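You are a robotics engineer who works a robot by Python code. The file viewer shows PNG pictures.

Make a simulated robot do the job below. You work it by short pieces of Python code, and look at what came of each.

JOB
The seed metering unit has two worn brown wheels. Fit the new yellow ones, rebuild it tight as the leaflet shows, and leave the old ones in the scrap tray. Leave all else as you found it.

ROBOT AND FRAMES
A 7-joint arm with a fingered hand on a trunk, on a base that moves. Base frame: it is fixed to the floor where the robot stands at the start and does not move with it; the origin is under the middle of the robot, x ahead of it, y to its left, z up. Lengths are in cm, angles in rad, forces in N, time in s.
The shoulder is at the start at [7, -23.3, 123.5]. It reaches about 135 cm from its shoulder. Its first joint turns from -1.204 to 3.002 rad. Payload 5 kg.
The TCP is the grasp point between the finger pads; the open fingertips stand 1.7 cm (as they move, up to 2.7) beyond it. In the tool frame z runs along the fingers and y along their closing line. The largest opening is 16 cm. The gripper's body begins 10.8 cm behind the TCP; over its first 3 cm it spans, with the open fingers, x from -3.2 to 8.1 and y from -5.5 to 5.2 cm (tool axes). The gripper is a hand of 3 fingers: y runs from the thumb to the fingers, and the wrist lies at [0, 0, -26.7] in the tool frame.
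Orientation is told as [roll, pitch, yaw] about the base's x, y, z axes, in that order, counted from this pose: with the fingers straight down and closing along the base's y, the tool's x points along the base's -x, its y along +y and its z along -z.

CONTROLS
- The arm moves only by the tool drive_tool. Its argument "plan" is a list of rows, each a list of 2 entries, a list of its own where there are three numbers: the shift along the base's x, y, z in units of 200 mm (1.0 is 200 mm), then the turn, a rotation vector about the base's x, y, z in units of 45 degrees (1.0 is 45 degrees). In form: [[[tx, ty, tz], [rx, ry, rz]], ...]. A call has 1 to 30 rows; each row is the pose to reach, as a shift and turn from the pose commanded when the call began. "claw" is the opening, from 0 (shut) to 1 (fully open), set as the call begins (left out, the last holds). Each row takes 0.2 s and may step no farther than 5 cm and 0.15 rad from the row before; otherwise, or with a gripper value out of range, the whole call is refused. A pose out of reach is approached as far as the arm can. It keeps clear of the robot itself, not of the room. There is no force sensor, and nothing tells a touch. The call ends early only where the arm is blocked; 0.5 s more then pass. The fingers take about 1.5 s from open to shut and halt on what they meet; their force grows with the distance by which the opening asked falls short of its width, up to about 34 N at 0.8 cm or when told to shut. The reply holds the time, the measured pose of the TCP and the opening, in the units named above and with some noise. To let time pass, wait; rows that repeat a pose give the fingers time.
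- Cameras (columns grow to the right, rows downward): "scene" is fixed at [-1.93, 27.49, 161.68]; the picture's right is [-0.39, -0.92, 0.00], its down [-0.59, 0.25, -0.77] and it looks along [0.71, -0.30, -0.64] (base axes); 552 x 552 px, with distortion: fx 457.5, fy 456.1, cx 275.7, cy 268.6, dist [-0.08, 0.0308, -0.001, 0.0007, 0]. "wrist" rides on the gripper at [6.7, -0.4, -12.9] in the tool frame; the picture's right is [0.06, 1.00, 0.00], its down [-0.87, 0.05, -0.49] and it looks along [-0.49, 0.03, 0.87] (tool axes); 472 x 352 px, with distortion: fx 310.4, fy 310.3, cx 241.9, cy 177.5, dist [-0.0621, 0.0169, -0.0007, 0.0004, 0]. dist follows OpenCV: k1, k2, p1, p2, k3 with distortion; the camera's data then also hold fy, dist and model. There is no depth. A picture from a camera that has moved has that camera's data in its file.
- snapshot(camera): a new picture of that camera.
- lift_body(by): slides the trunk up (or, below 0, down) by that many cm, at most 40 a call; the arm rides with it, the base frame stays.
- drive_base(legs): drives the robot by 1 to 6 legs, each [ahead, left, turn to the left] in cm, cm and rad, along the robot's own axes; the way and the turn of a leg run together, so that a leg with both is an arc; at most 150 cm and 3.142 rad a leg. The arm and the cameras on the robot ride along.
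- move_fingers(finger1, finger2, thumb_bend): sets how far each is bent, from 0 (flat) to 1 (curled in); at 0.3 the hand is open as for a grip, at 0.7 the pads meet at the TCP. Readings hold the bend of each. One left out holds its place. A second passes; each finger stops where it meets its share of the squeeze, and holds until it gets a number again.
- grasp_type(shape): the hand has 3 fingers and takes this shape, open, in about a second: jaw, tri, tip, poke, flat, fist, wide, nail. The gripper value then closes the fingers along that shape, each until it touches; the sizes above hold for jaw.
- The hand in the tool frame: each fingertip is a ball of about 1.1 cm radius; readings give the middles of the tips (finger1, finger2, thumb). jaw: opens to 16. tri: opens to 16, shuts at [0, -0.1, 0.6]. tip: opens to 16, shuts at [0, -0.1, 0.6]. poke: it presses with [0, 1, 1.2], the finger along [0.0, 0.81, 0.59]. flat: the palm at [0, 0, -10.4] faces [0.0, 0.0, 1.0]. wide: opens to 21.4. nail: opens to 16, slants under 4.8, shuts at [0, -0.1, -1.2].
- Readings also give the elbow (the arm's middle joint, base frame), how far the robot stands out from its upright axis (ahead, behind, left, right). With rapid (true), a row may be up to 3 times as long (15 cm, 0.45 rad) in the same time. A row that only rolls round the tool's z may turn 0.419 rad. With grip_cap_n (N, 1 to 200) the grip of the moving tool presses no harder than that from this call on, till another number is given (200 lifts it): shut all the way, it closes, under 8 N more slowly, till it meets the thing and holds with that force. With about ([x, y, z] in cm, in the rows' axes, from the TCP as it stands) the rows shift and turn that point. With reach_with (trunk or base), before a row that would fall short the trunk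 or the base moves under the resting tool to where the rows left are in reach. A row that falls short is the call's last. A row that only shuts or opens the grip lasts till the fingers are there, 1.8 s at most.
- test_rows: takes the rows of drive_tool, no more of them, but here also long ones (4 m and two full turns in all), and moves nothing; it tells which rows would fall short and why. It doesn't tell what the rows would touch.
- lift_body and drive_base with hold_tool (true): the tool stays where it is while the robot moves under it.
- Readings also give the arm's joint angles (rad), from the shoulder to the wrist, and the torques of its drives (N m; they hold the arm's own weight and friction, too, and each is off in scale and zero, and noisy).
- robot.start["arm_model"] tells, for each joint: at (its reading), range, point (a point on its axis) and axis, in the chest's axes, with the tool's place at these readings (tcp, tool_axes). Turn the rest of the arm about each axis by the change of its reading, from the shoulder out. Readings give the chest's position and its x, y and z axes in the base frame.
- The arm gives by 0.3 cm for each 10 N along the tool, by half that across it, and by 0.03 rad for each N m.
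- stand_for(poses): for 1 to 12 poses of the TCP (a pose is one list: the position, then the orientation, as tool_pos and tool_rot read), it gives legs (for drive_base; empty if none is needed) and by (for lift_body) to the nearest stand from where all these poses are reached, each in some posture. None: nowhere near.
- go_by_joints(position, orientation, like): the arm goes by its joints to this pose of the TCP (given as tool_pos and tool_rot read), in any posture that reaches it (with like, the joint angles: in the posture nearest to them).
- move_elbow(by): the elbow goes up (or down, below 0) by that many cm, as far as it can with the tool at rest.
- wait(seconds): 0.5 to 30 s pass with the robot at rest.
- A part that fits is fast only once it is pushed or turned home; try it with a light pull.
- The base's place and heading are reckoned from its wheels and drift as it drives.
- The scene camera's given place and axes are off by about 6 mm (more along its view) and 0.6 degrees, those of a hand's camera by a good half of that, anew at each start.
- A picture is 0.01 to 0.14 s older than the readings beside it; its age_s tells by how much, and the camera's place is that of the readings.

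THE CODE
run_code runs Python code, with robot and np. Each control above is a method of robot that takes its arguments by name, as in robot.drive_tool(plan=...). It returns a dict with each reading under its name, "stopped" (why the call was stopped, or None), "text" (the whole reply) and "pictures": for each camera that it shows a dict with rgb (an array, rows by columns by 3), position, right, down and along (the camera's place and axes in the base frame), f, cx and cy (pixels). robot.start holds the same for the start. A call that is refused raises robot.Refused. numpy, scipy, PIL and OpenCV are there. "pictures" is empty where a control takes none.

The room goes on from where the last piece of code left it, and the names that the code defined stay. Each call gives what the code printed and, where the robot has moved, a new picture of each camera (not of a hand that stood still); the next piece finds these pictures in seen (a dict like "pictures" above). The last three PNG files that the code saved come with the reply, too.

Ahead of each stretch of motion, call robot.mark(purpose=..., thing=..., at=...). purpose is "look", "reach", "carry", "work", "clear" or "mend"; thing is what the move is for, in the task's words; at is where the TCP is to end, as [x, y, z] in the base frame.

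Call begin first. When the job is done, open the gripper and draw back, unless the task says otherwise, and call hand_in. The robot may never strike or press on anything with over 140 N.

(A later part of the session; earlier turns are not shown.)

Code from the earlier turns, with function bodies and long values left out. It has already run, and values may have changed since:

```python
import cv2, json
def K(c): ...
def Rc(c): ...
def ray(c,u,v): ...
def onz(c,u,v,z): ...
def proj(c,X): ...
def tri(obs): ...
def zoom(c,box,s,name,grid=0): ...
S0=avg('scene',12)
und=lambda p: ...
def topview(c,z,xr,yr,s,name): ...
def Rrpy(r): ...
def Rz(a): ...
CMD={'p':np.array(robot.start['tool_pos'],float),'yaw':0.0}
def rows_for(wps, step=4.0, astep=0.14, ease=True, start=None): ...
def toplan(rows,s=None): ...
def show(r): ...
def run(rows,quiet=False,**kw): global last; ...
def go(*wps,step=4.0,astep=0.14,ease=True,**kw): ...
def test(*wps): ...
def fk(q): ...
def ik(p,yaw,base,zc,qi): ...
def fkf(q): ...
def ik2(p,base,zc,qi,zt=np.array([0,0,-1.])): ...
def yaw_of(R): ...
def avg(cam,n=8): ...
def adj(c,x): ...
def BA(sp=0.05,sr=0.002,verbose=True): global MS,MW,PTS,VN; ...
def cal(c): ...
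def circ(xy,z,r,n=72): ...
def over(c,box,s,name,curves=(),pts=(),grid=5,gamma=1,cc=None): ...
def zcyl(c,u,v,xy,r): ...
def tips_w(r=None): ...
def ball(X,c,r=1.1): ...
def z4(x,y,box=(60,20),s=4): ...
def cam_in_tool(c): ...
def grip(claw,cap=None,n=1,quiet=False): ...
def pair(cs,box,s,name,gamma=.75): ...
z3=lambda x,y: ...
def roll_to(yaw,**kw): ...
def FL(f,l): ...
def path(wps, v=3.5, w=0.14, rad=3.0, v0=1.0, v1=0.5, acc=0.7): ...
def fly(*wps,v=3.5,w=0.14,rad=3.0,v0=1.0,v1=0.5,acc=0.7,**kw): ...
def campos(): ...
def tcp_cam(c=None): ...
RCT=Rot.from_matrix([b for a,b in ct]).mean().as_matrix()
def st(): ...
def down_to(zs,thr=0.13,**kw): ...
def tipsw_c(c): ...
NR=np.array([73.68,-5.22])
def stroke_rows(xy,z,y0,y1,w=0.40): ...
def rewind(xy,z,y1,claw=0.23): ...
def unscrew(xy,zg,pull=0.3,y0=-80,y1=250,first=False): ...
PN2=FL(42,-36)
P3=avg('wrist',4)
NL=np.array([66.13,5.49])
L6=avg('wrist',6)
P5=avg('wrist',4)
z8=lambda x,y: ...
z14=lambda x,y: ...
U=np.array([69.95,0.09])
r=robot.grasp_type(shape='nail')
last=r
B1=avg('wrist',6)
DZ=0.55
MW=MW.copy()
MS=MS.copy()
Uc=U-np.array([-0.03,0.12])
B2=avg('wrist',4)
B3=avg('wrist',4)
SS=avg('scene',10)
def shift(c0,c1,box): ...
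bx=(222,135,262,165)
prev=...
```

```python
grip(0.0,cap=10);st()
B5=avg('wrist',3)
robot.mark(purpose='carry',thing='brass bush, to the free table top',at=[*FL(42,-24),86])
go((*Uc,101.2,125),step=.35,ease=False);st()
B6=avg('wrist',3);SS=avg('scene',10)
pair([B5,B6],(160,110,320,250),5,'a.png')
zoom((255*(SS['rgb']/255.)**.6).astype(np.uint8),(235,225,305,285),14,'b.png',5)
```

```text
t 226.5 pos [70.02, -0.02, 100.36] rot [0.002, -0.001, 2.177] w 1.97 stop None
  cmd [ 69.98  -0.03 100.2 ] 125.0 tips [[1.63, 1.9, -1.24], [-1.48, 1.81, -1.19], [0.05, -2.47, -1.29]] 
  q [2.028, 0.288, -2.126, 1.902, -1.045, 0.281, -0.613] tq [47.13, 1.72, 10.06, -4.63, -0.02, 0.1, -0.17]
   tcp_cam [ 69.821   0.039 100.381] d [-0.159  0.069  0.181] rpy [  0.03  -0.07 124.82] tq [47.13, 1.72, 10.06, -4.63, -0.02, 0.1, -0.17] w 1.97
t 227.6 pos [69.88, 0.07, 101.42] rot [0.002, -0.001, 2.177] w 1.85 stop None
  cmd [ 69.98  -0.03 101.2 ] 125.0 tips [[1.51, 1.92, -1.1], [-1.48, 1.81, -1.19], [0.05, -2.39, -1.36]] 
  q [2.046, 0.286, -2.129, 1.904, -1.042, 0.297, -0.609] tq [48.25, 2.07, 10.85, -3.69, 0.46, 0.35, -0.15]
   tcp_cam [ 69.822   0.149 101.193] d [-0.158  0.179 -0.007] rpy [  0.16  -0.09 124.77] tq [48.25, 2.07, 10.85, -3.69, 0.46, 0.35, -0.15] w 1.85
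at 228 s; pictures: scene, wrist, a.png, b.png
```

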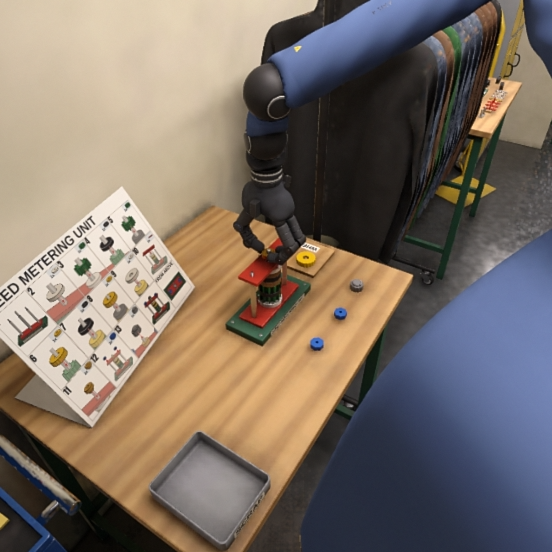

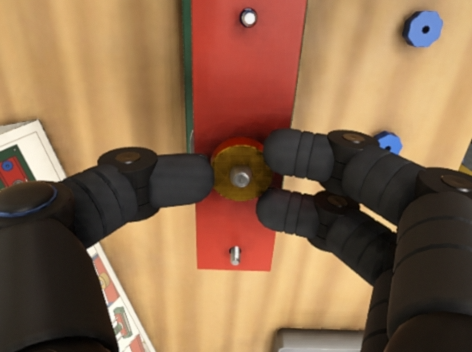

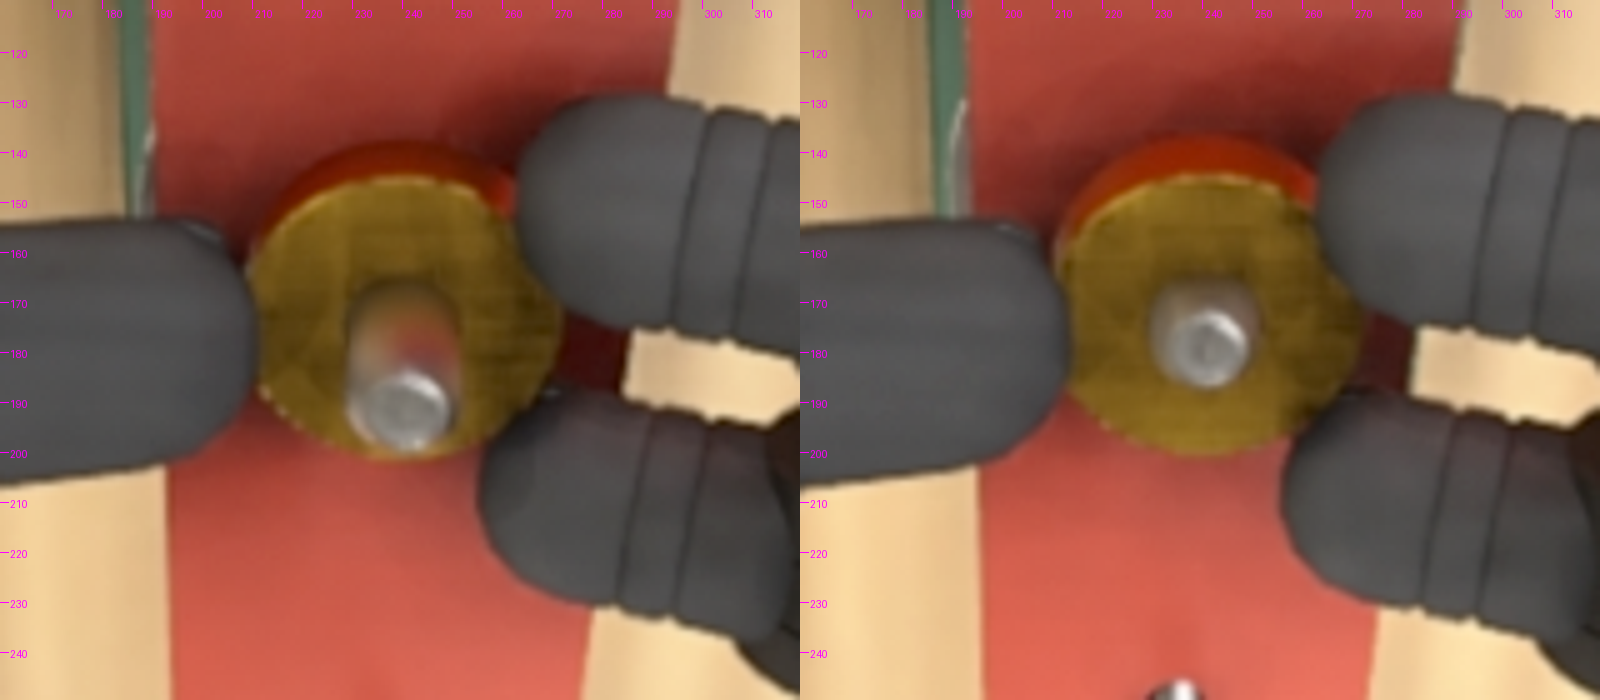

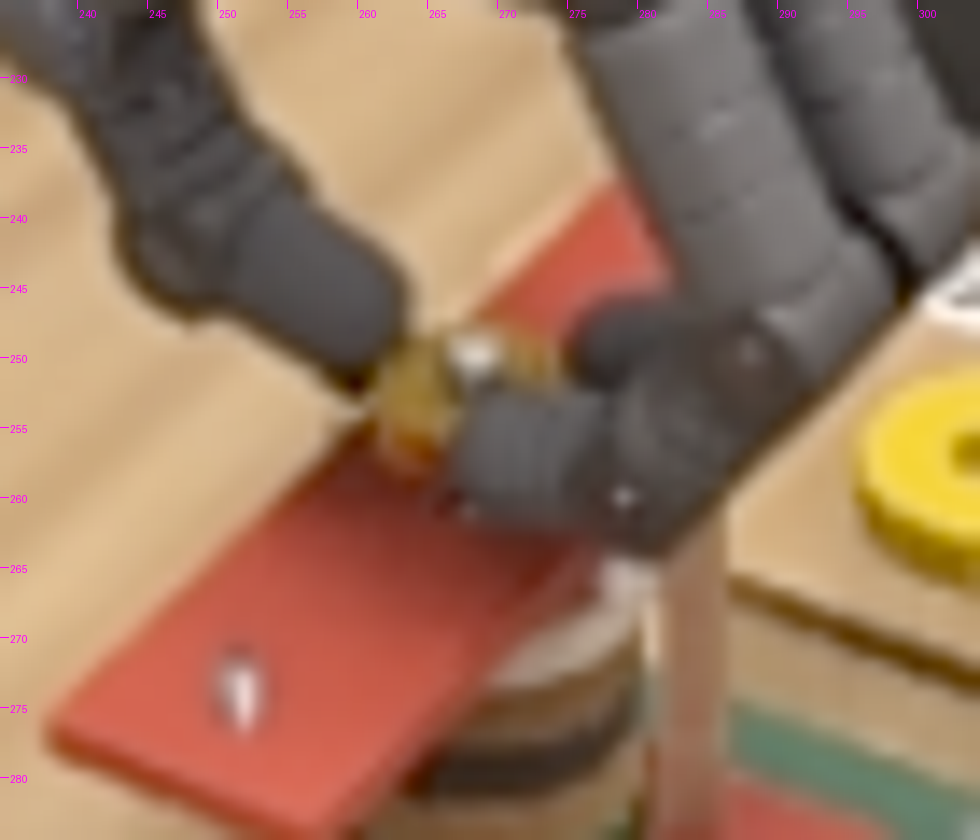

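```python
go((*Uc,105.2,125),step=.7);st()
B7=avg('wrist',6);SS=avg('scene',10)
pair([B6,B7],(160,90,320,230),5,'a.png')
zoom((255*(SS['rgb']/255.)**.6).astype(np.uint8),(235,215,305,285),14,'b.png',5)
```

```text
t 229.6 pos [69.96, 0.02, 105.18] rot [0.002, -0.003, 2.177] w 1.73 stop None
  cmd [ 69.98  -0.03 105.2 ] 125.0 tips [[1.55, 1.87, -1.22], [-1.48, 1.7, -1.26], [0.05, -2.39, -1.36]] 
  q [2.089, 0.298, -2.1, 1.908, -1.072, 0.349, -0.614] tq [49.31, 1.32, 10.86, -4.27, 0.04, 0.17, 0.0]
   tcp_cam [ 69.744   0.08  105.162] d [-0.236  0.11  -0.038] rpy [  0.17   0.02 124.76] tq [49.31, 1.32, 10.86, -4.27, 0.04, 0.17, 0.0] w 1.73
at 230 s; pictures: scene, wrist, a.png, b.png
```

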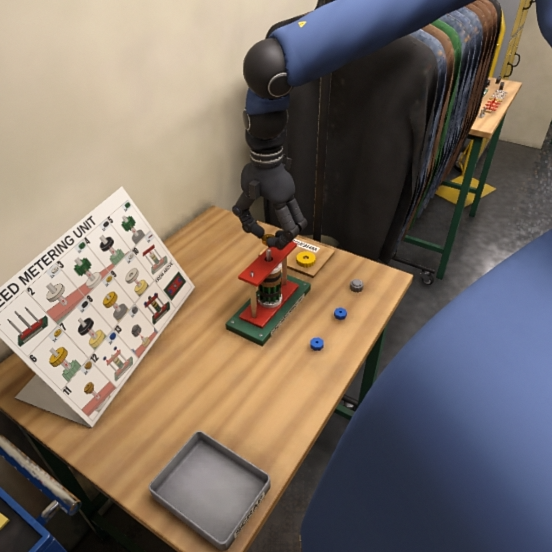

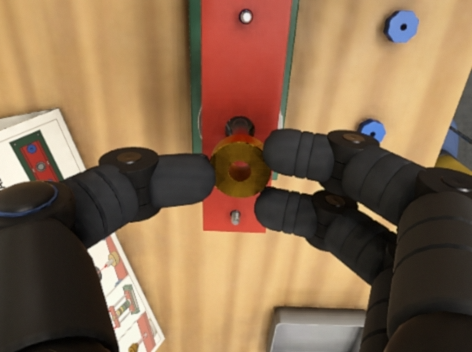

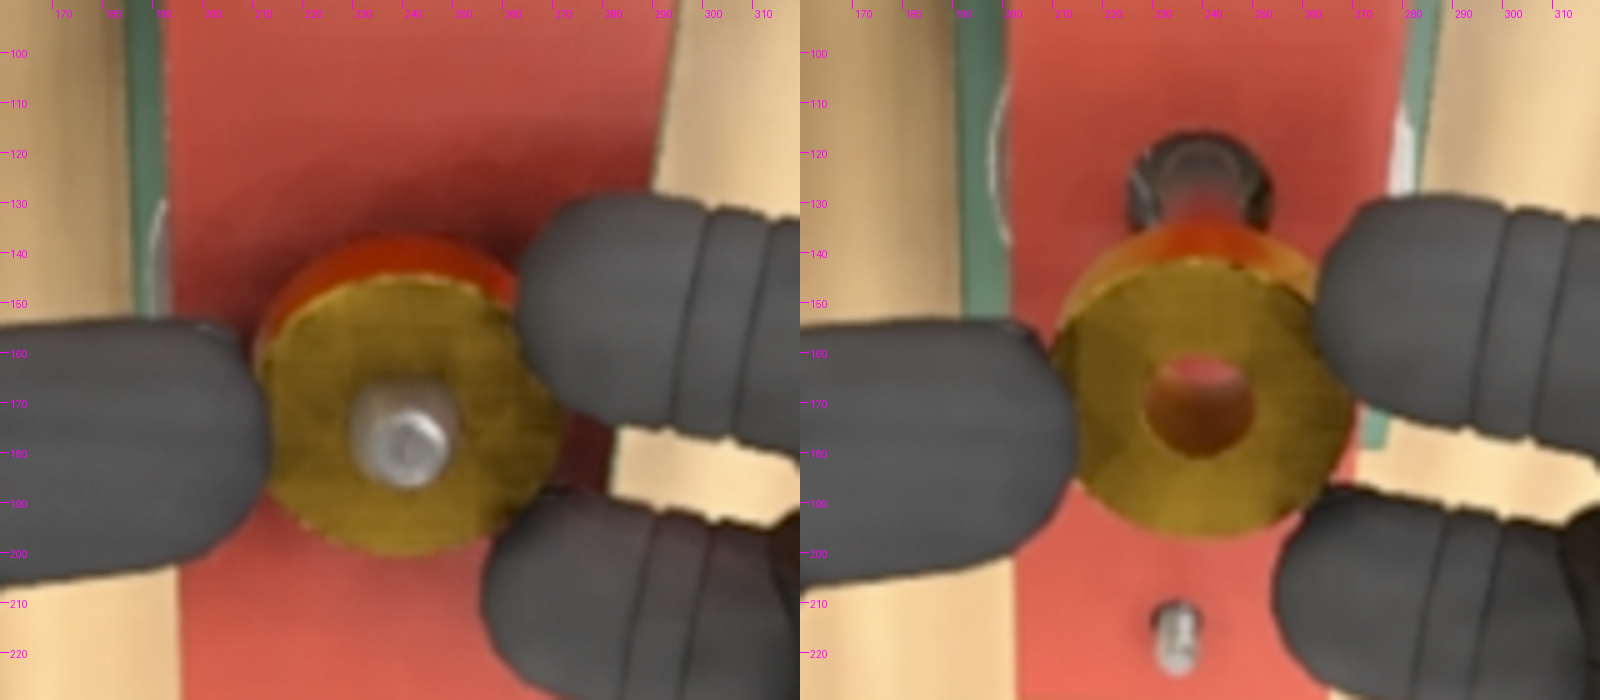

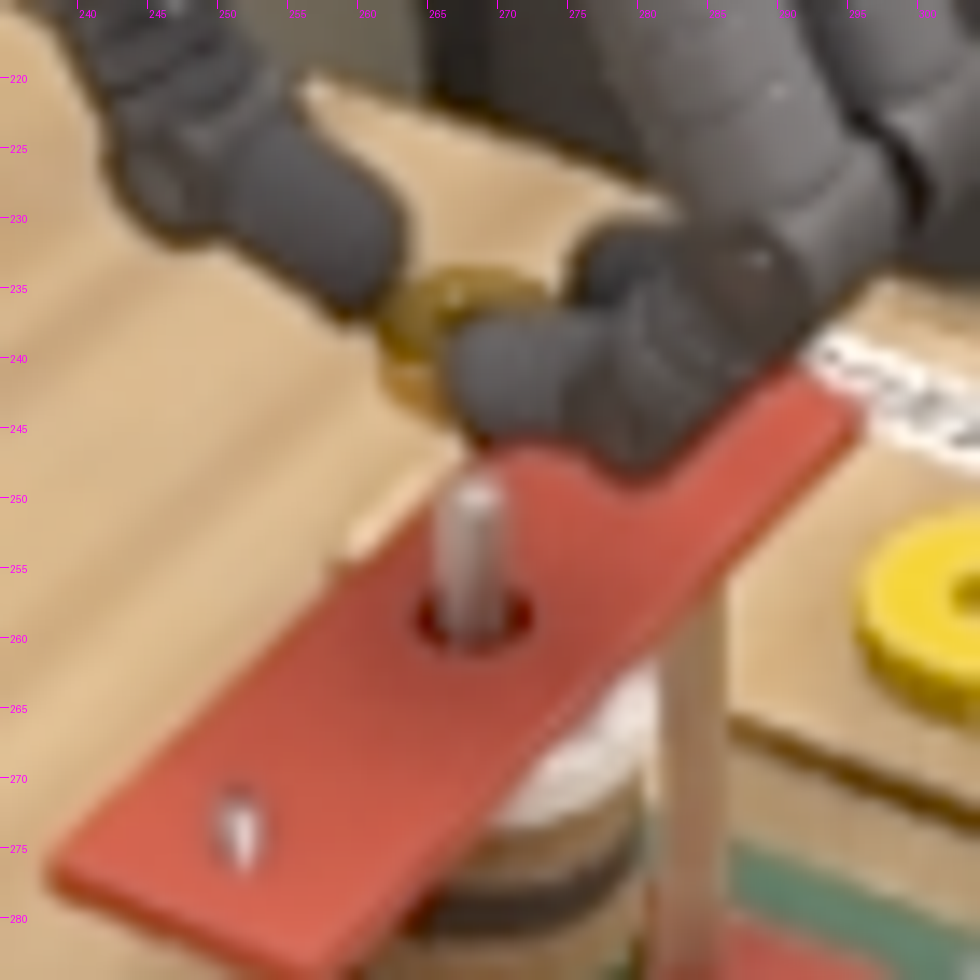

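```python
r=robot.wait(seconds=0.6);last=r;print(r['fingertips'],r['width'])
B8=avg('wrist',6)
print(shift(B7,B8,(222,152,256,190)),shift(B6,B7,(215,185,262,200)))
pair([B7,B8],(190,120,290,210),8,'a.png')
```

```text
[[1.55, 1.87, -1.22], [-1.48, 1.7, -1.26], [0.05, -2.39, -1.36]] 1.73
[0.   0.02 1.  ] [ 4.26 -3.84  0.68]
at 230 s; pictures: scene, wrist, a.png
```

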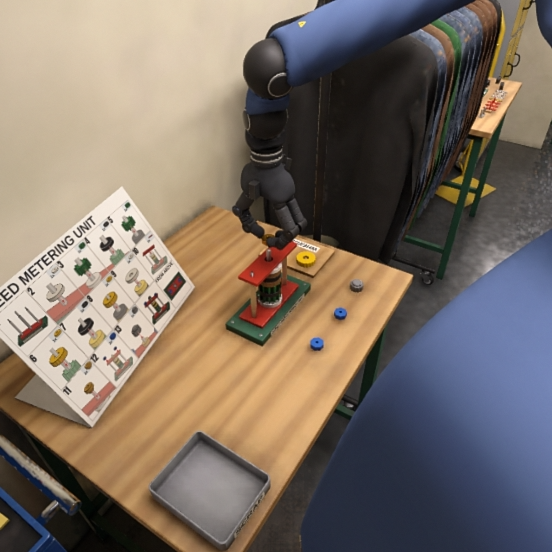

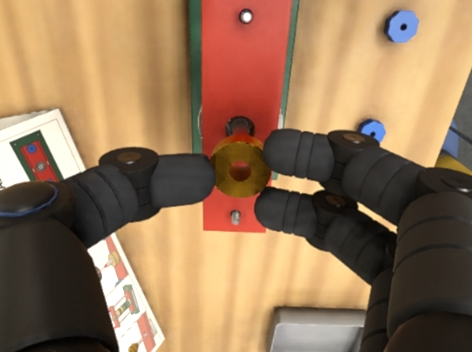

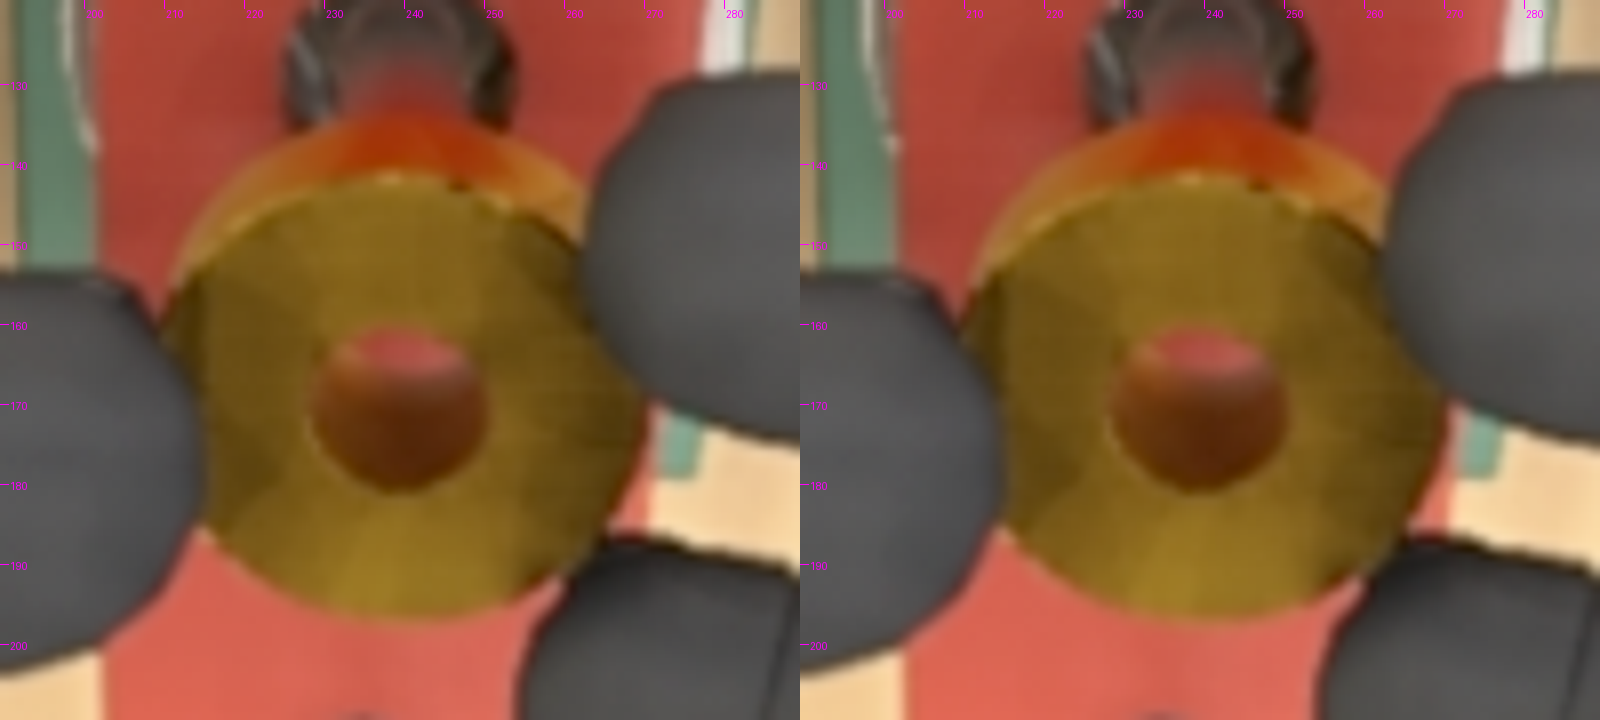

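```python
PB=FL(43,-24.5);print(PB)
fly((*PB,105.6,125),(*PB,86.7,125),rad=5,v=3.0,v0=.6,v1=.4,acc=.45);st()
prev=B9=avg('wrist',3);print(shift(B8,B9,(222,152,256,190)))
for z in (86.4,86.15,85.95):
    run([np.r_[PB,z,CMD['yaw']]]*2,quiet=True);st();c=avg('wrist',3);s=shift(B9,c,(222,152,256,190));print(z,s);prev=c
    if s[1]>0.7: break
B10=prev;SS=avg('scene',8)
pair([B9,B10],(190,120,290,210),8,'a.png')
zoom((255*(SS['rgb']/255.)**.6).astype(np.uint8),(255,340,325,400),14,'b.png',5)
```

```text
[49.251  4.853]
t 234.6 pos [49.24, 4.94, 86.81] rot [0.002, -0.003, 2.177] w 1.72 stop None
  cmd [49.251  4.853 86.7  ] 125.0 tips [[1.56, 1.81, -1.14], [-1.48, 1.7, -1.26], [0.05, -2.39, -1.36]] 
  q [1.84, 0.136, -2.142, 2.211, -0.988, -0.082, -0.206] tq [44.01, 1.5, 9.99, 0.67, 0.0, 0.09, -0.2]
   tcp_cam [49.111  5.024 86.673] d [-0.141  0.171 -0.027] rpy [  0.12  -0.08 124.86] tq [44.01, 1.5, 9.99, 0.67, 0.0, 0.09, -0.2] w 1.72
[-1.33  1.2   0.51]
   tcp_cam [48.971  4.966 86.485] d [-0.281  0.113  0.085] rpy [  0.14  -0.11 124.9 ] tq [44.72, 2.79, 9.96, 0.65, 0.05, -0.04, -0.1] w 1.72
86.4 [0.   0.06 0.97]
   tcp_cam [49.     5.039 86.118] d [-0.252  0.187 -0.032] rpy [  0.08  -0.13 124.89] tq [43.5, 3.98, 8.0, 0.43, 0.01, 0.24, -0.13] w 1.73
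86.15 [0.09 0.22 0.84]
   tcp_cam [48.987  5.08  86.094] d [-0.264  0.228  0.144] rpy [  0.02  -0.09 124.87] tq [42.68, 1.02, 8.26, 0.35, 0.44, -0.02, -0.03] w 1.79
85.95 [0.21 0.34 0.82]
at 236 s; pictures: scene, wrist, a.png, b.png
```

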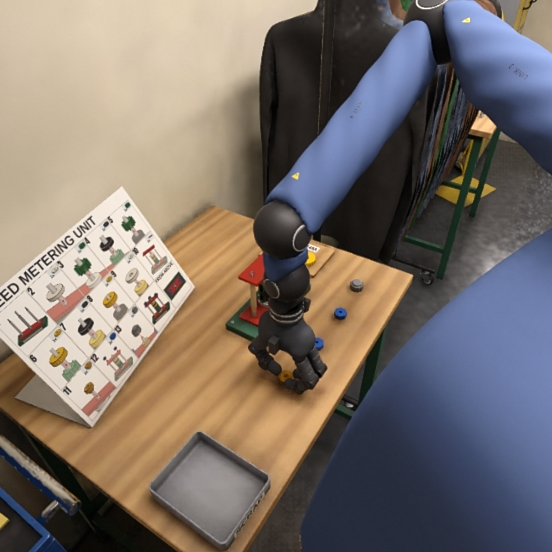

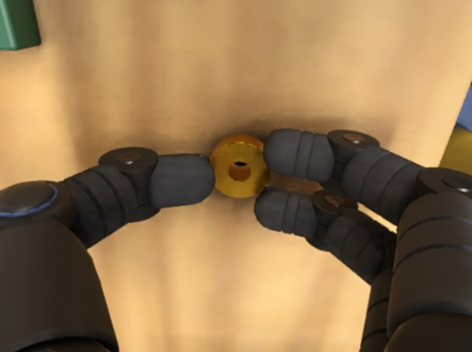

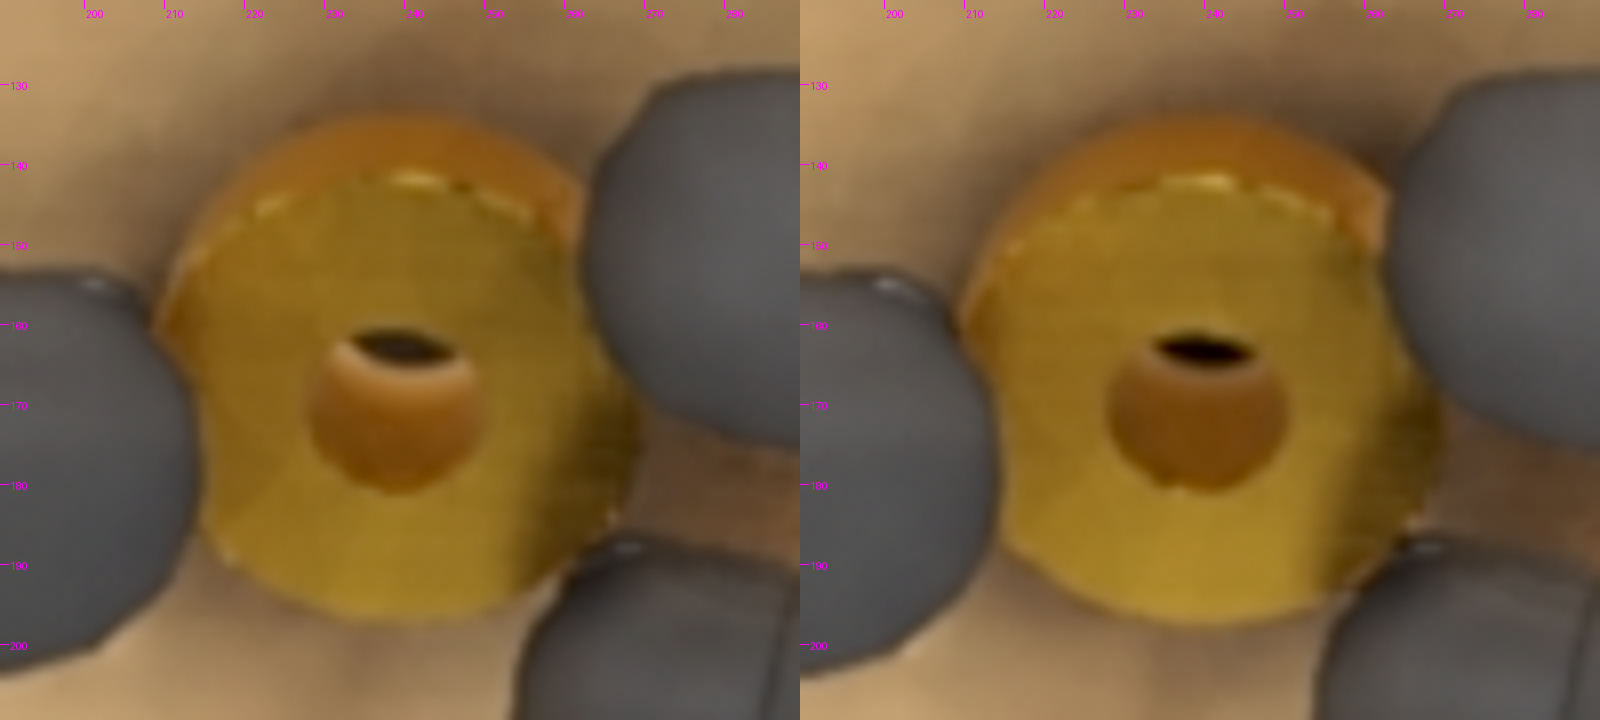

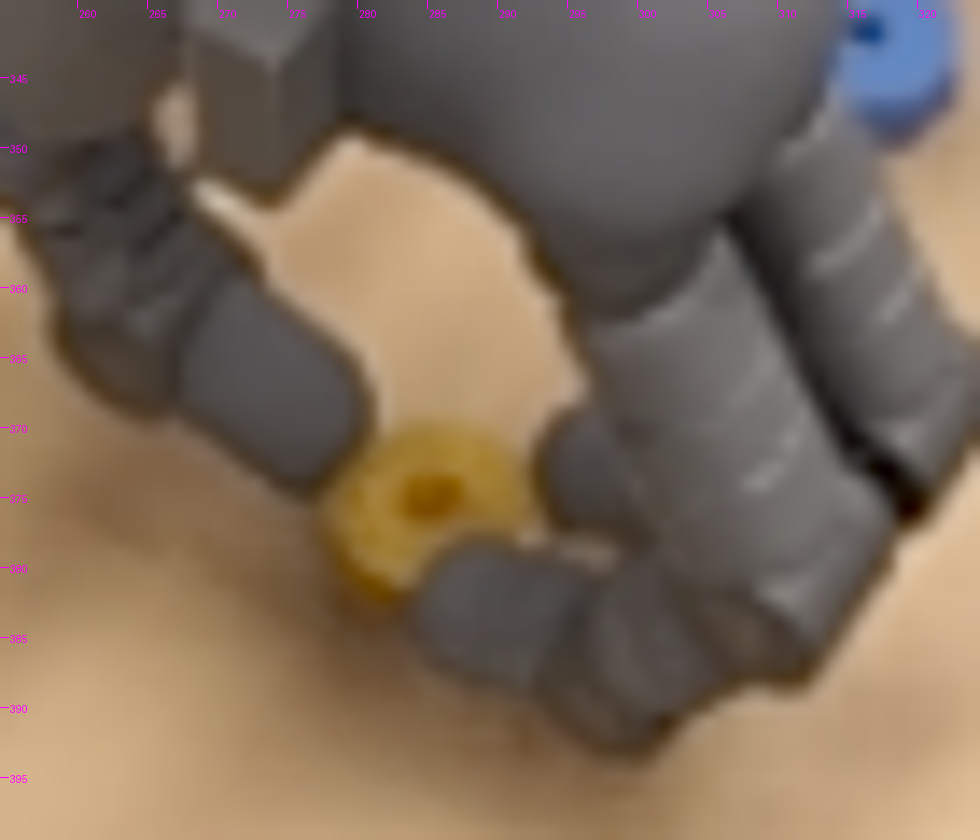

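```python
robot.mark(purpose='clear',thing='brass bush',at=[*PB,90])
run([np.r_[PB,86.08,CMD['yaw']]]*4,claw=0.25,quiet=True)
B11=avg('wrist',4)
robot.mark(purpose='reach',thing='red top plate',at=[*U,100.45])
fly((*PB,106,125),(*FL(48,-30),108,125),rad=4,v1=1.0,quiet=True)
r=robot.grasp_type(shape='tri');last=r
Uc=U+np.array([0.13,-0.12])
fly((*Uc,108,125.4),(*Uc,103.5,125.4),v=2,rad=2.5,claw=0.42,grip_cap_n=18);st()
T1=avg('wrist',6)
pair([B10,B11],(190,120,290,210),8,'a.png')
over(T1,(100,0,380,280),4,'b.png',[ball(X,cal(T1)) for X in tipsw_c(T1)]+[circ(U,100.15,.9),circ(NR,100.15,.4),circ(NL,100.15,.4)],grid=10,gamma=.7)
```

```text
t 244.1 pos [69.96, 0.13, 103.37] rot [0.002, 0.001, 2.189] w 6.66 stop None
  cmd [ 70.08  -0.03 103.5 ] 125.4 tips [[1.5, 4.33, 0.64], [-1.49, 4.41, 0.65], [0.04, -4.56, 0.59]] 
  q [2.068, 0.29, -2.114, 1.904, -1.059, 0.325, -0.621] tq [48.87, 1.57, 10.86, -4.68, 0.11, -0.05, -0.09]
   tcp_cam [ 69.952   0.283 103.507] d [-0.128  0.313  0.007] rpy [  0.06   0.04 125.36] tq [48.87, 1.57, 10.86, -4.68, 0.11, -0.05, -0.09] w 6.66
at 244 s; pictures: scene, wrist, a.png, b.png
```

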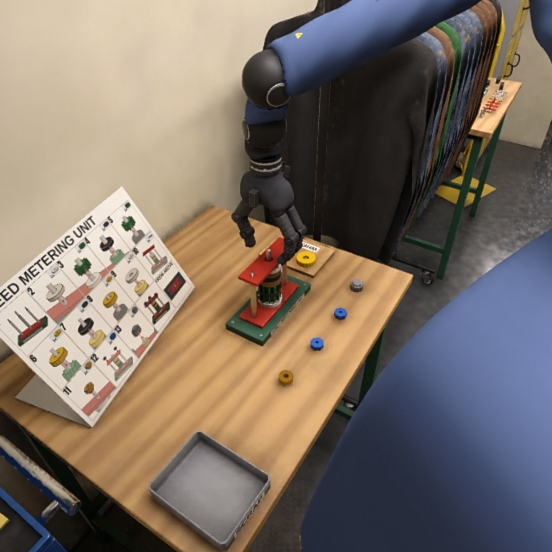

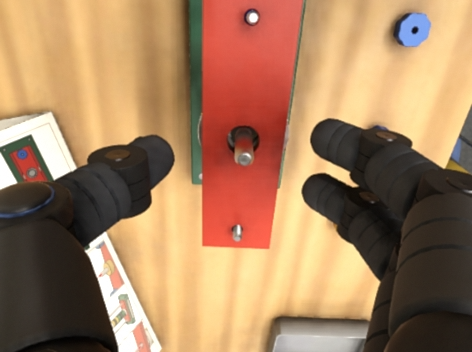

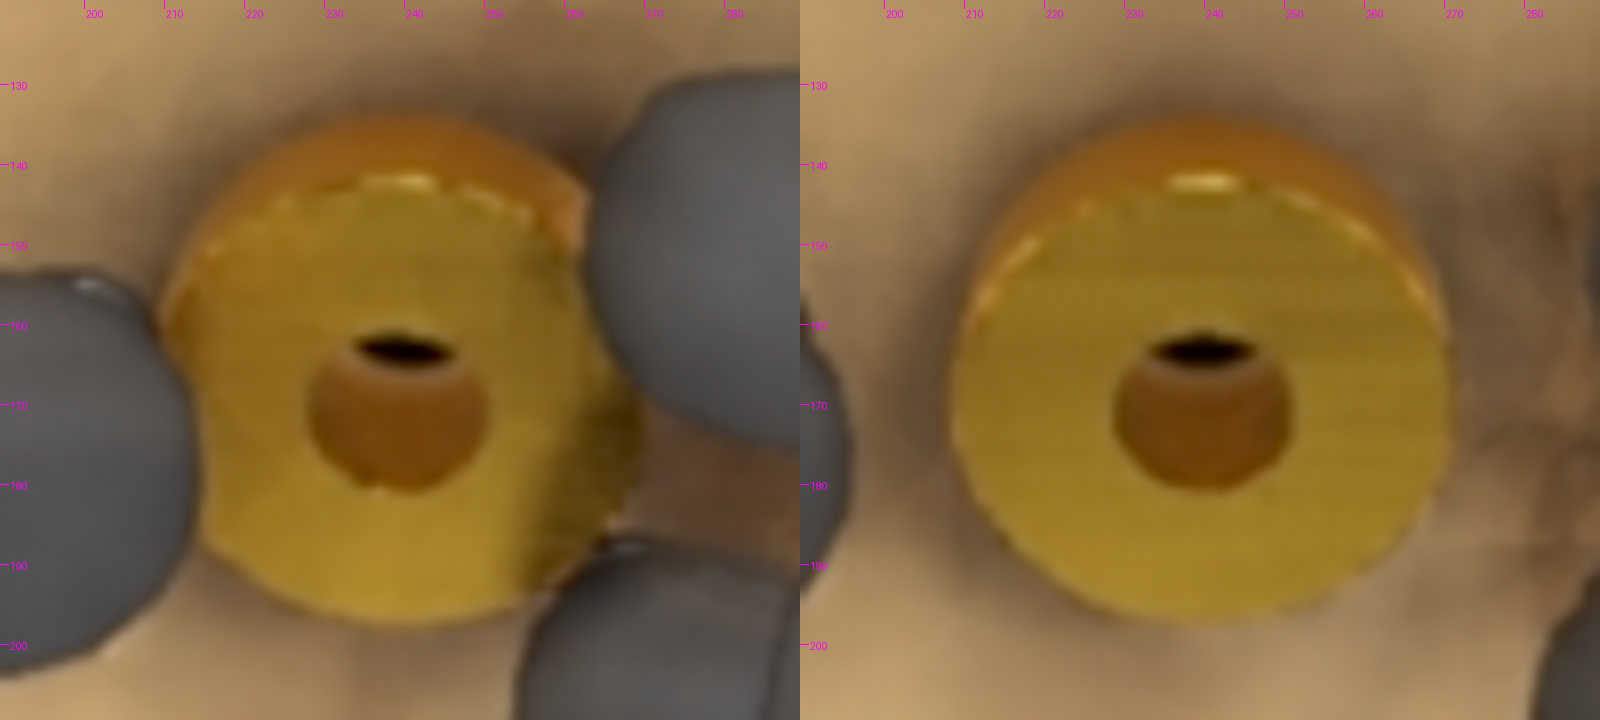

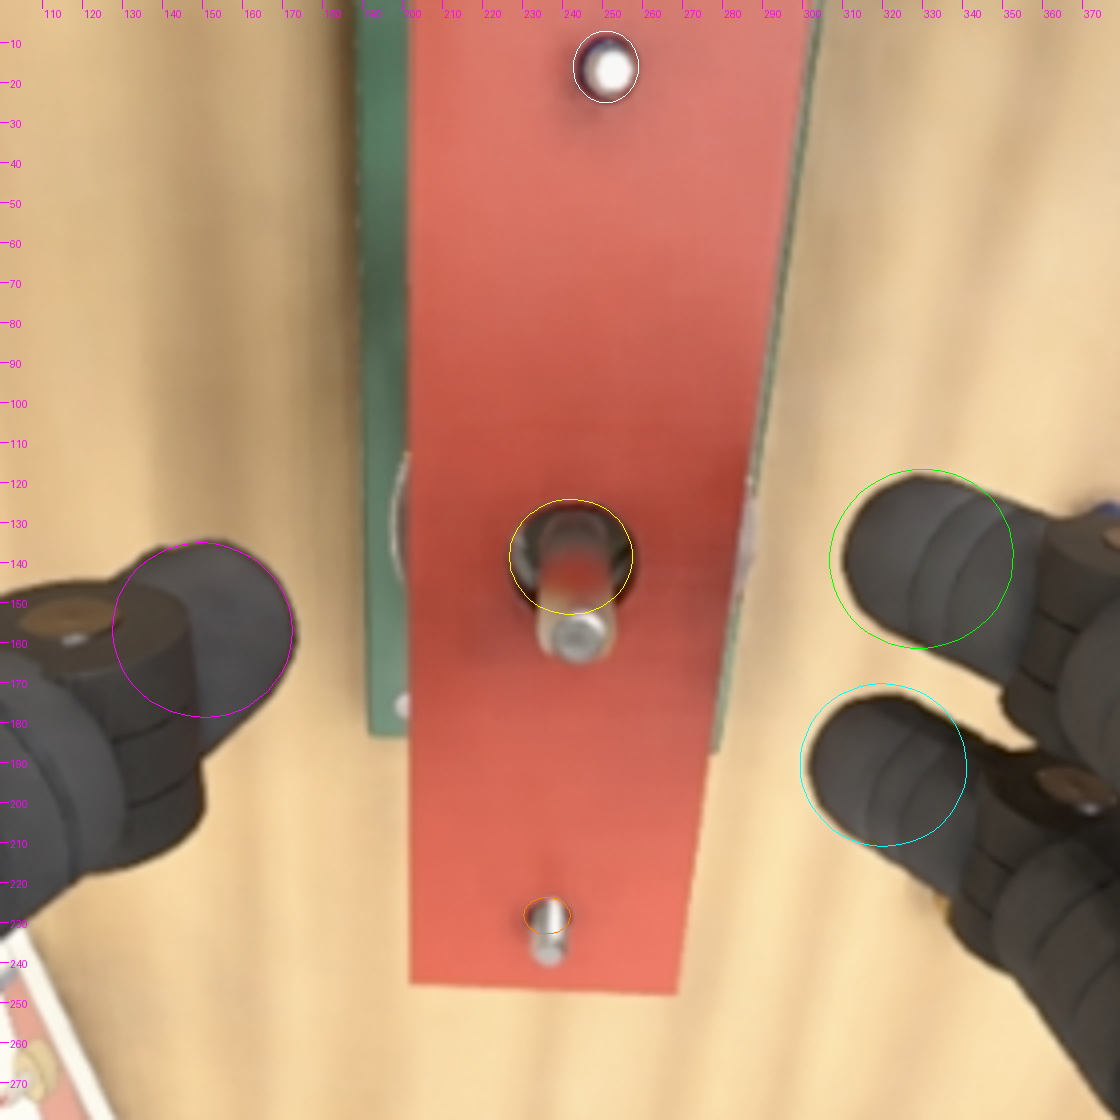

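```python
Uc=U+np.array([0.12,-0.2])
go((*Uc,100.42,125.4),step=1.0,quiet=True);st()
T2=avg('wrist',4)
grip(0.0,cap=18);st()
T3=avg('wrist',4)
robot.mark(purpose='carry',thing='red top plate, to rest on the two blue nuts',at=[*FL(42,-41.5),87.4])
go((*Uc,102.2,125.4),step=.45,ease=False);st()
T4=avg('wrist',4);SS=avg('scene',8)
pair([T2,T3,T4],(150,0,340,300),3,'a.png')
zoom((255*(SS['rgb']/255.)**.6).astype(np.uint8),(230,220,310,295),12,'b.png',5)
```

```text
tcp_cam [ 69.897  -0.117 100.365] d [-0.173 -0.007 -0.055] rpy [  0.09   0.07 125.4 ] tq [49.75, 1.82, 11.09, -3.59, 0.08, -0.08, -0.04] w 6.67
t 247.2 pos [70.2, -0.07, 100.37] rot [0.0, 0.001, 2.189] w 4.27 stop None
  cmd [ 70.07  -0.11 100.42] 125.4 tips [[1.46, 3.21, 0.64], [-1.48, 3.22, 0.6], [-0.07, -3.29, 0.51]] 
  q [2.03, 0.29, -2.128, 1.902, -1.045, 0.279, -0.621] tq [49.32, 0.77, 10.15, -3.1, -0.31, 0.6, -0.15]
   tcp_cam [ 69.961   0.061 100.275] d [-0.109  0.171 -0.145] rpy [ -0.09   0.05 125.36] tq [49.32, 0.77, 10.15, -3.1, -0.31, 0.6, -0.15] w 4.27
t 248.4 pos [70.17, 0.08, 102.14] rot [0.0, 0.001, 2.189] w 4.26 stop None
  cmd [ 70.07  -0.11 102.2 ] 125.4 tips [[1.46, 3.21, 0.64], [-1.48, 3.22, 0.6], [-0.07, -3.29, 0.51]] 
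  q [2.058, 0.29, -2.121, 1.904, -1.052, 0.309, -0.621] tq [48.7, 1.15, 9.75, -4.24, -0.11, 0.17, -0.22]
   tcp_cam [ 69.935   0.045 102.173] d [-0.135  0.155 -0.027] rpy [ -0.01   0.07 125.4 ] tq [48.7, 1.15, 9.75, -4.24, -0.11, 0.17, -0.22] w 4.26
at 248 s; pictures: scene, wrist, a.png, b.png
```

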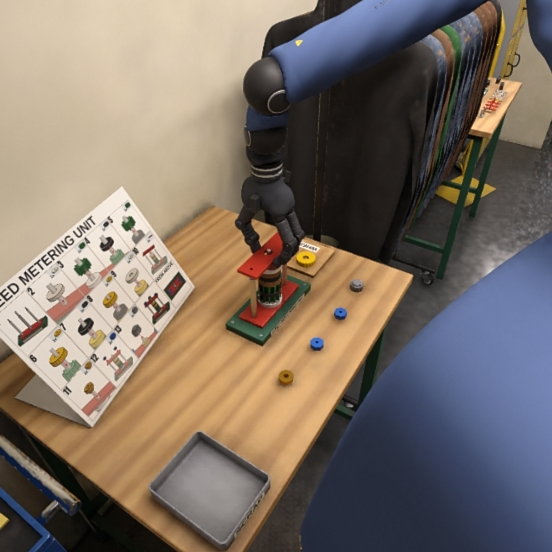

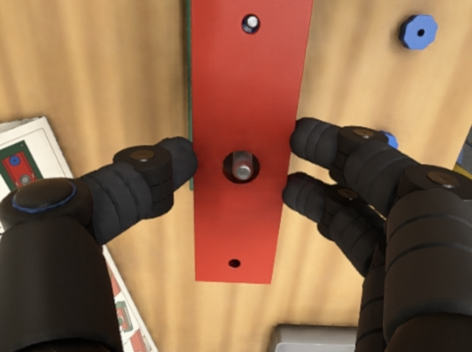

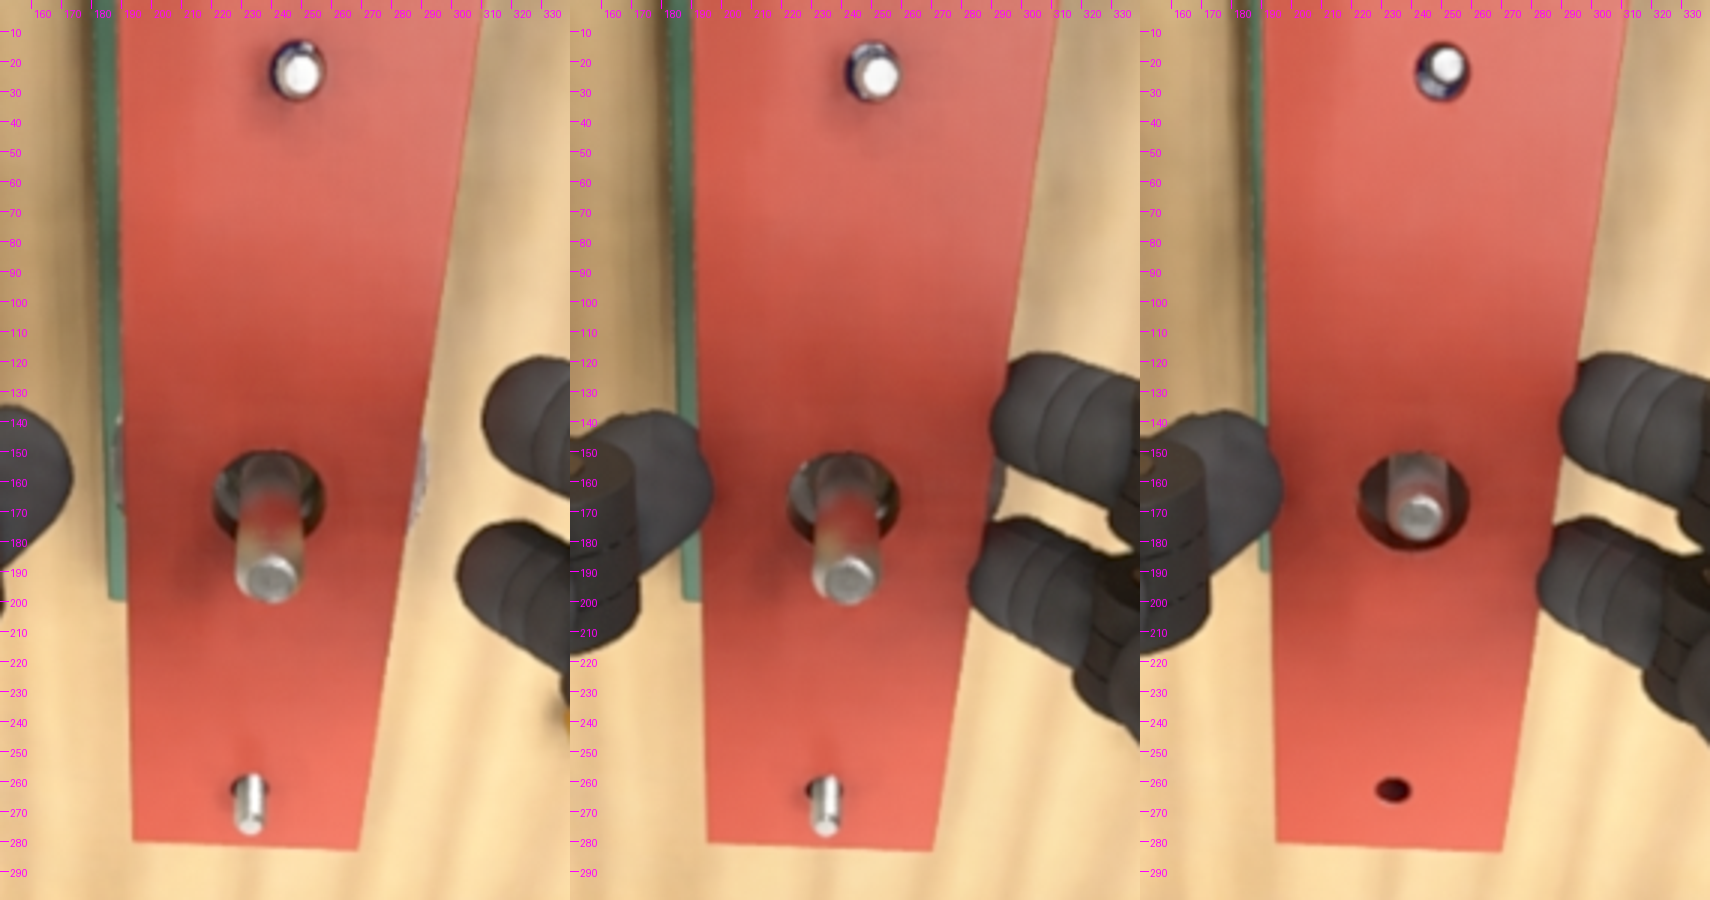

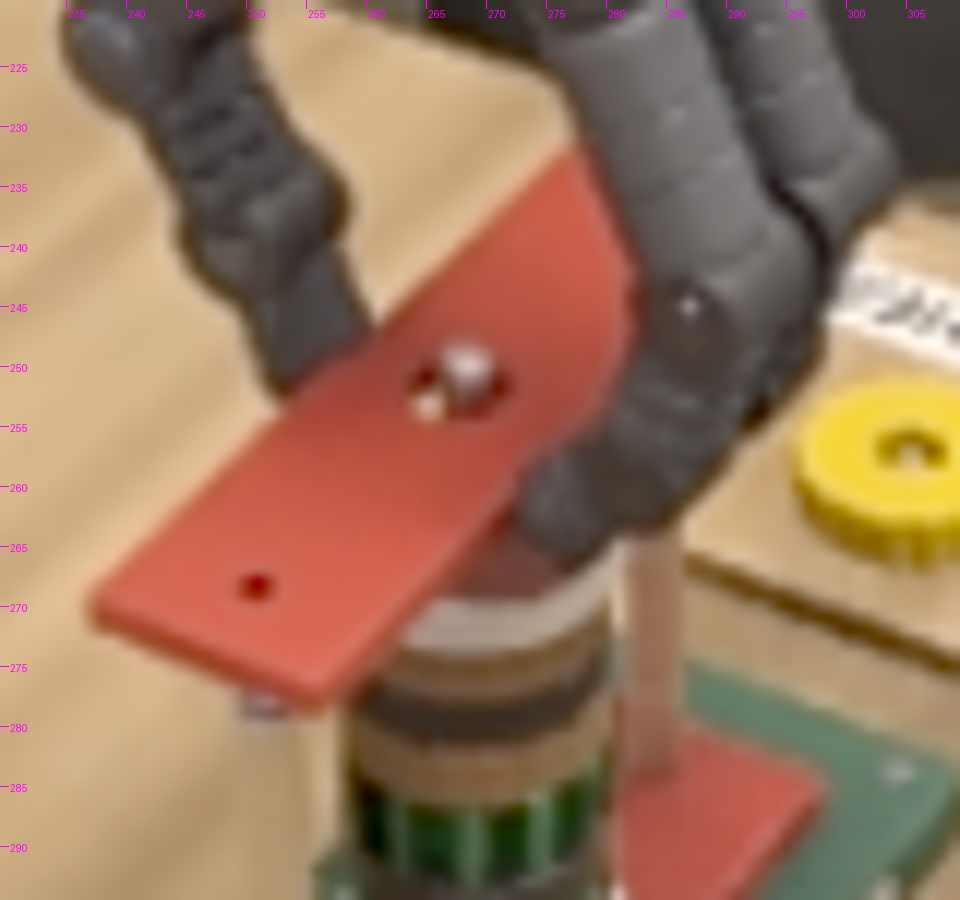

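```python
n1=onz(cal(P3),241.2,168.6,86.65);n2=onz(cal(P5),239.0,167.4,86.65);print(n1,n2,onz(cal(T1),413,30.5,86.65),onz(cal(B1),403.5,25,86.65))
print('nut top z',tri([(cal(P3),241.2,168.6),(cal(L6),220.7,233),(cal(B1),403.5,25)]))
PP=(n1[:2]+n2[:2])/2+np.array([.17,-.17]);print(PP,np.rad2deg(np.arctan2(*(n2-n1)[1::-1])))
fly((*Uc,106,125.4),(*PP,106,125),(*PP,88.0,125),rad=3.5,v0=.7);st()
prev=T5=avg('wrist',4)
for z in (87.6,87.35,87.15):
    run([np.r_[PP,z,CMD['yaw']]]*2,quiet=True);p=st();c=avg('wrist',3);print(z,shift(T5,c,(218,145,264,187)));prev=c
    if p[2]-z>.2: break
T6=prev;SS=avg('scene',8)
pair([T4,T5,T6],(150,0,340,300),3,'a.png')
zoom((255*(SS['rgb']/255.)**.6).astype(np.uint8),(285,285,375,365),11,'b.png',5)
```

```text
[ 61.135 -13.892  86.65 ] [55.006 -4.91  86.65 ] [ 60.965 -13.776  86.65 ] [ 60.972 -13.844  86.65 ]
nut top z (array([ 61.025, -13.852,  86.583]), [0.08, 0.01, 0.07])
[58.24  -9.571] 124.30552276799042
t 251.8 pos [58.19, -9.48, 88.0] rot [0.006, 0.0, 2.177] w 4.26 stop None
  cmd [58.24  -9.571 88.   ] 125.0 tips [[1.46, 3.21, 0.64], [-1.48, 3.22, 0.6], [-0.07, -3.29, 0.51]] 
  q [1.866, 0.463, -2.18, 2.178, -1.04, -0.038, -0.555] tq [47.38, -0.15, 9.63, 0.4, 0.16, -0.16, -0.09]
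   tcp_cam [57.942 -9.417 87.824] d [-0.298  0.154 -0.176] rpy [  0.35   0.   124.83] tq [47.38, -0.15, 9.63, 0.4, 0.16, -0.16, -0.09] w 4.26
   tcp_cam [58.017 -9.625 87.56 ] d [-0.223 -0.054 -0.04 ] rpy [  0.25  -0.06 124.87] tq [46.12, -0.91, 9.26, 0.01, -0.12, -0.07, -0.05] w 4.26
87.6 [0.12 0.02 0.99]
   tcp_cam [58.029 -9.608 87.508] d [-0.212 -0.037  0.158] rpy [  0.25  -0.05 124.88] tq [43.12, -1.23, 8.99, -1.4, 0.41, -0.45, -0.1] w 4.28
87.35 [0.45 0.19 0.98]
   tcp_cam [58.183 -9.531 87.553] d [-0.058  0.04   0.403] rpy [  0.11  -0.08 124.97] tq [39.84, -0.97, 7.51, -0.37, 0.08, -0.64, 0.01] w 4.29
87.15 [0.84 0.63 0.98]
at 254 s; pictures: scene, wrist, a.png, b.png
```

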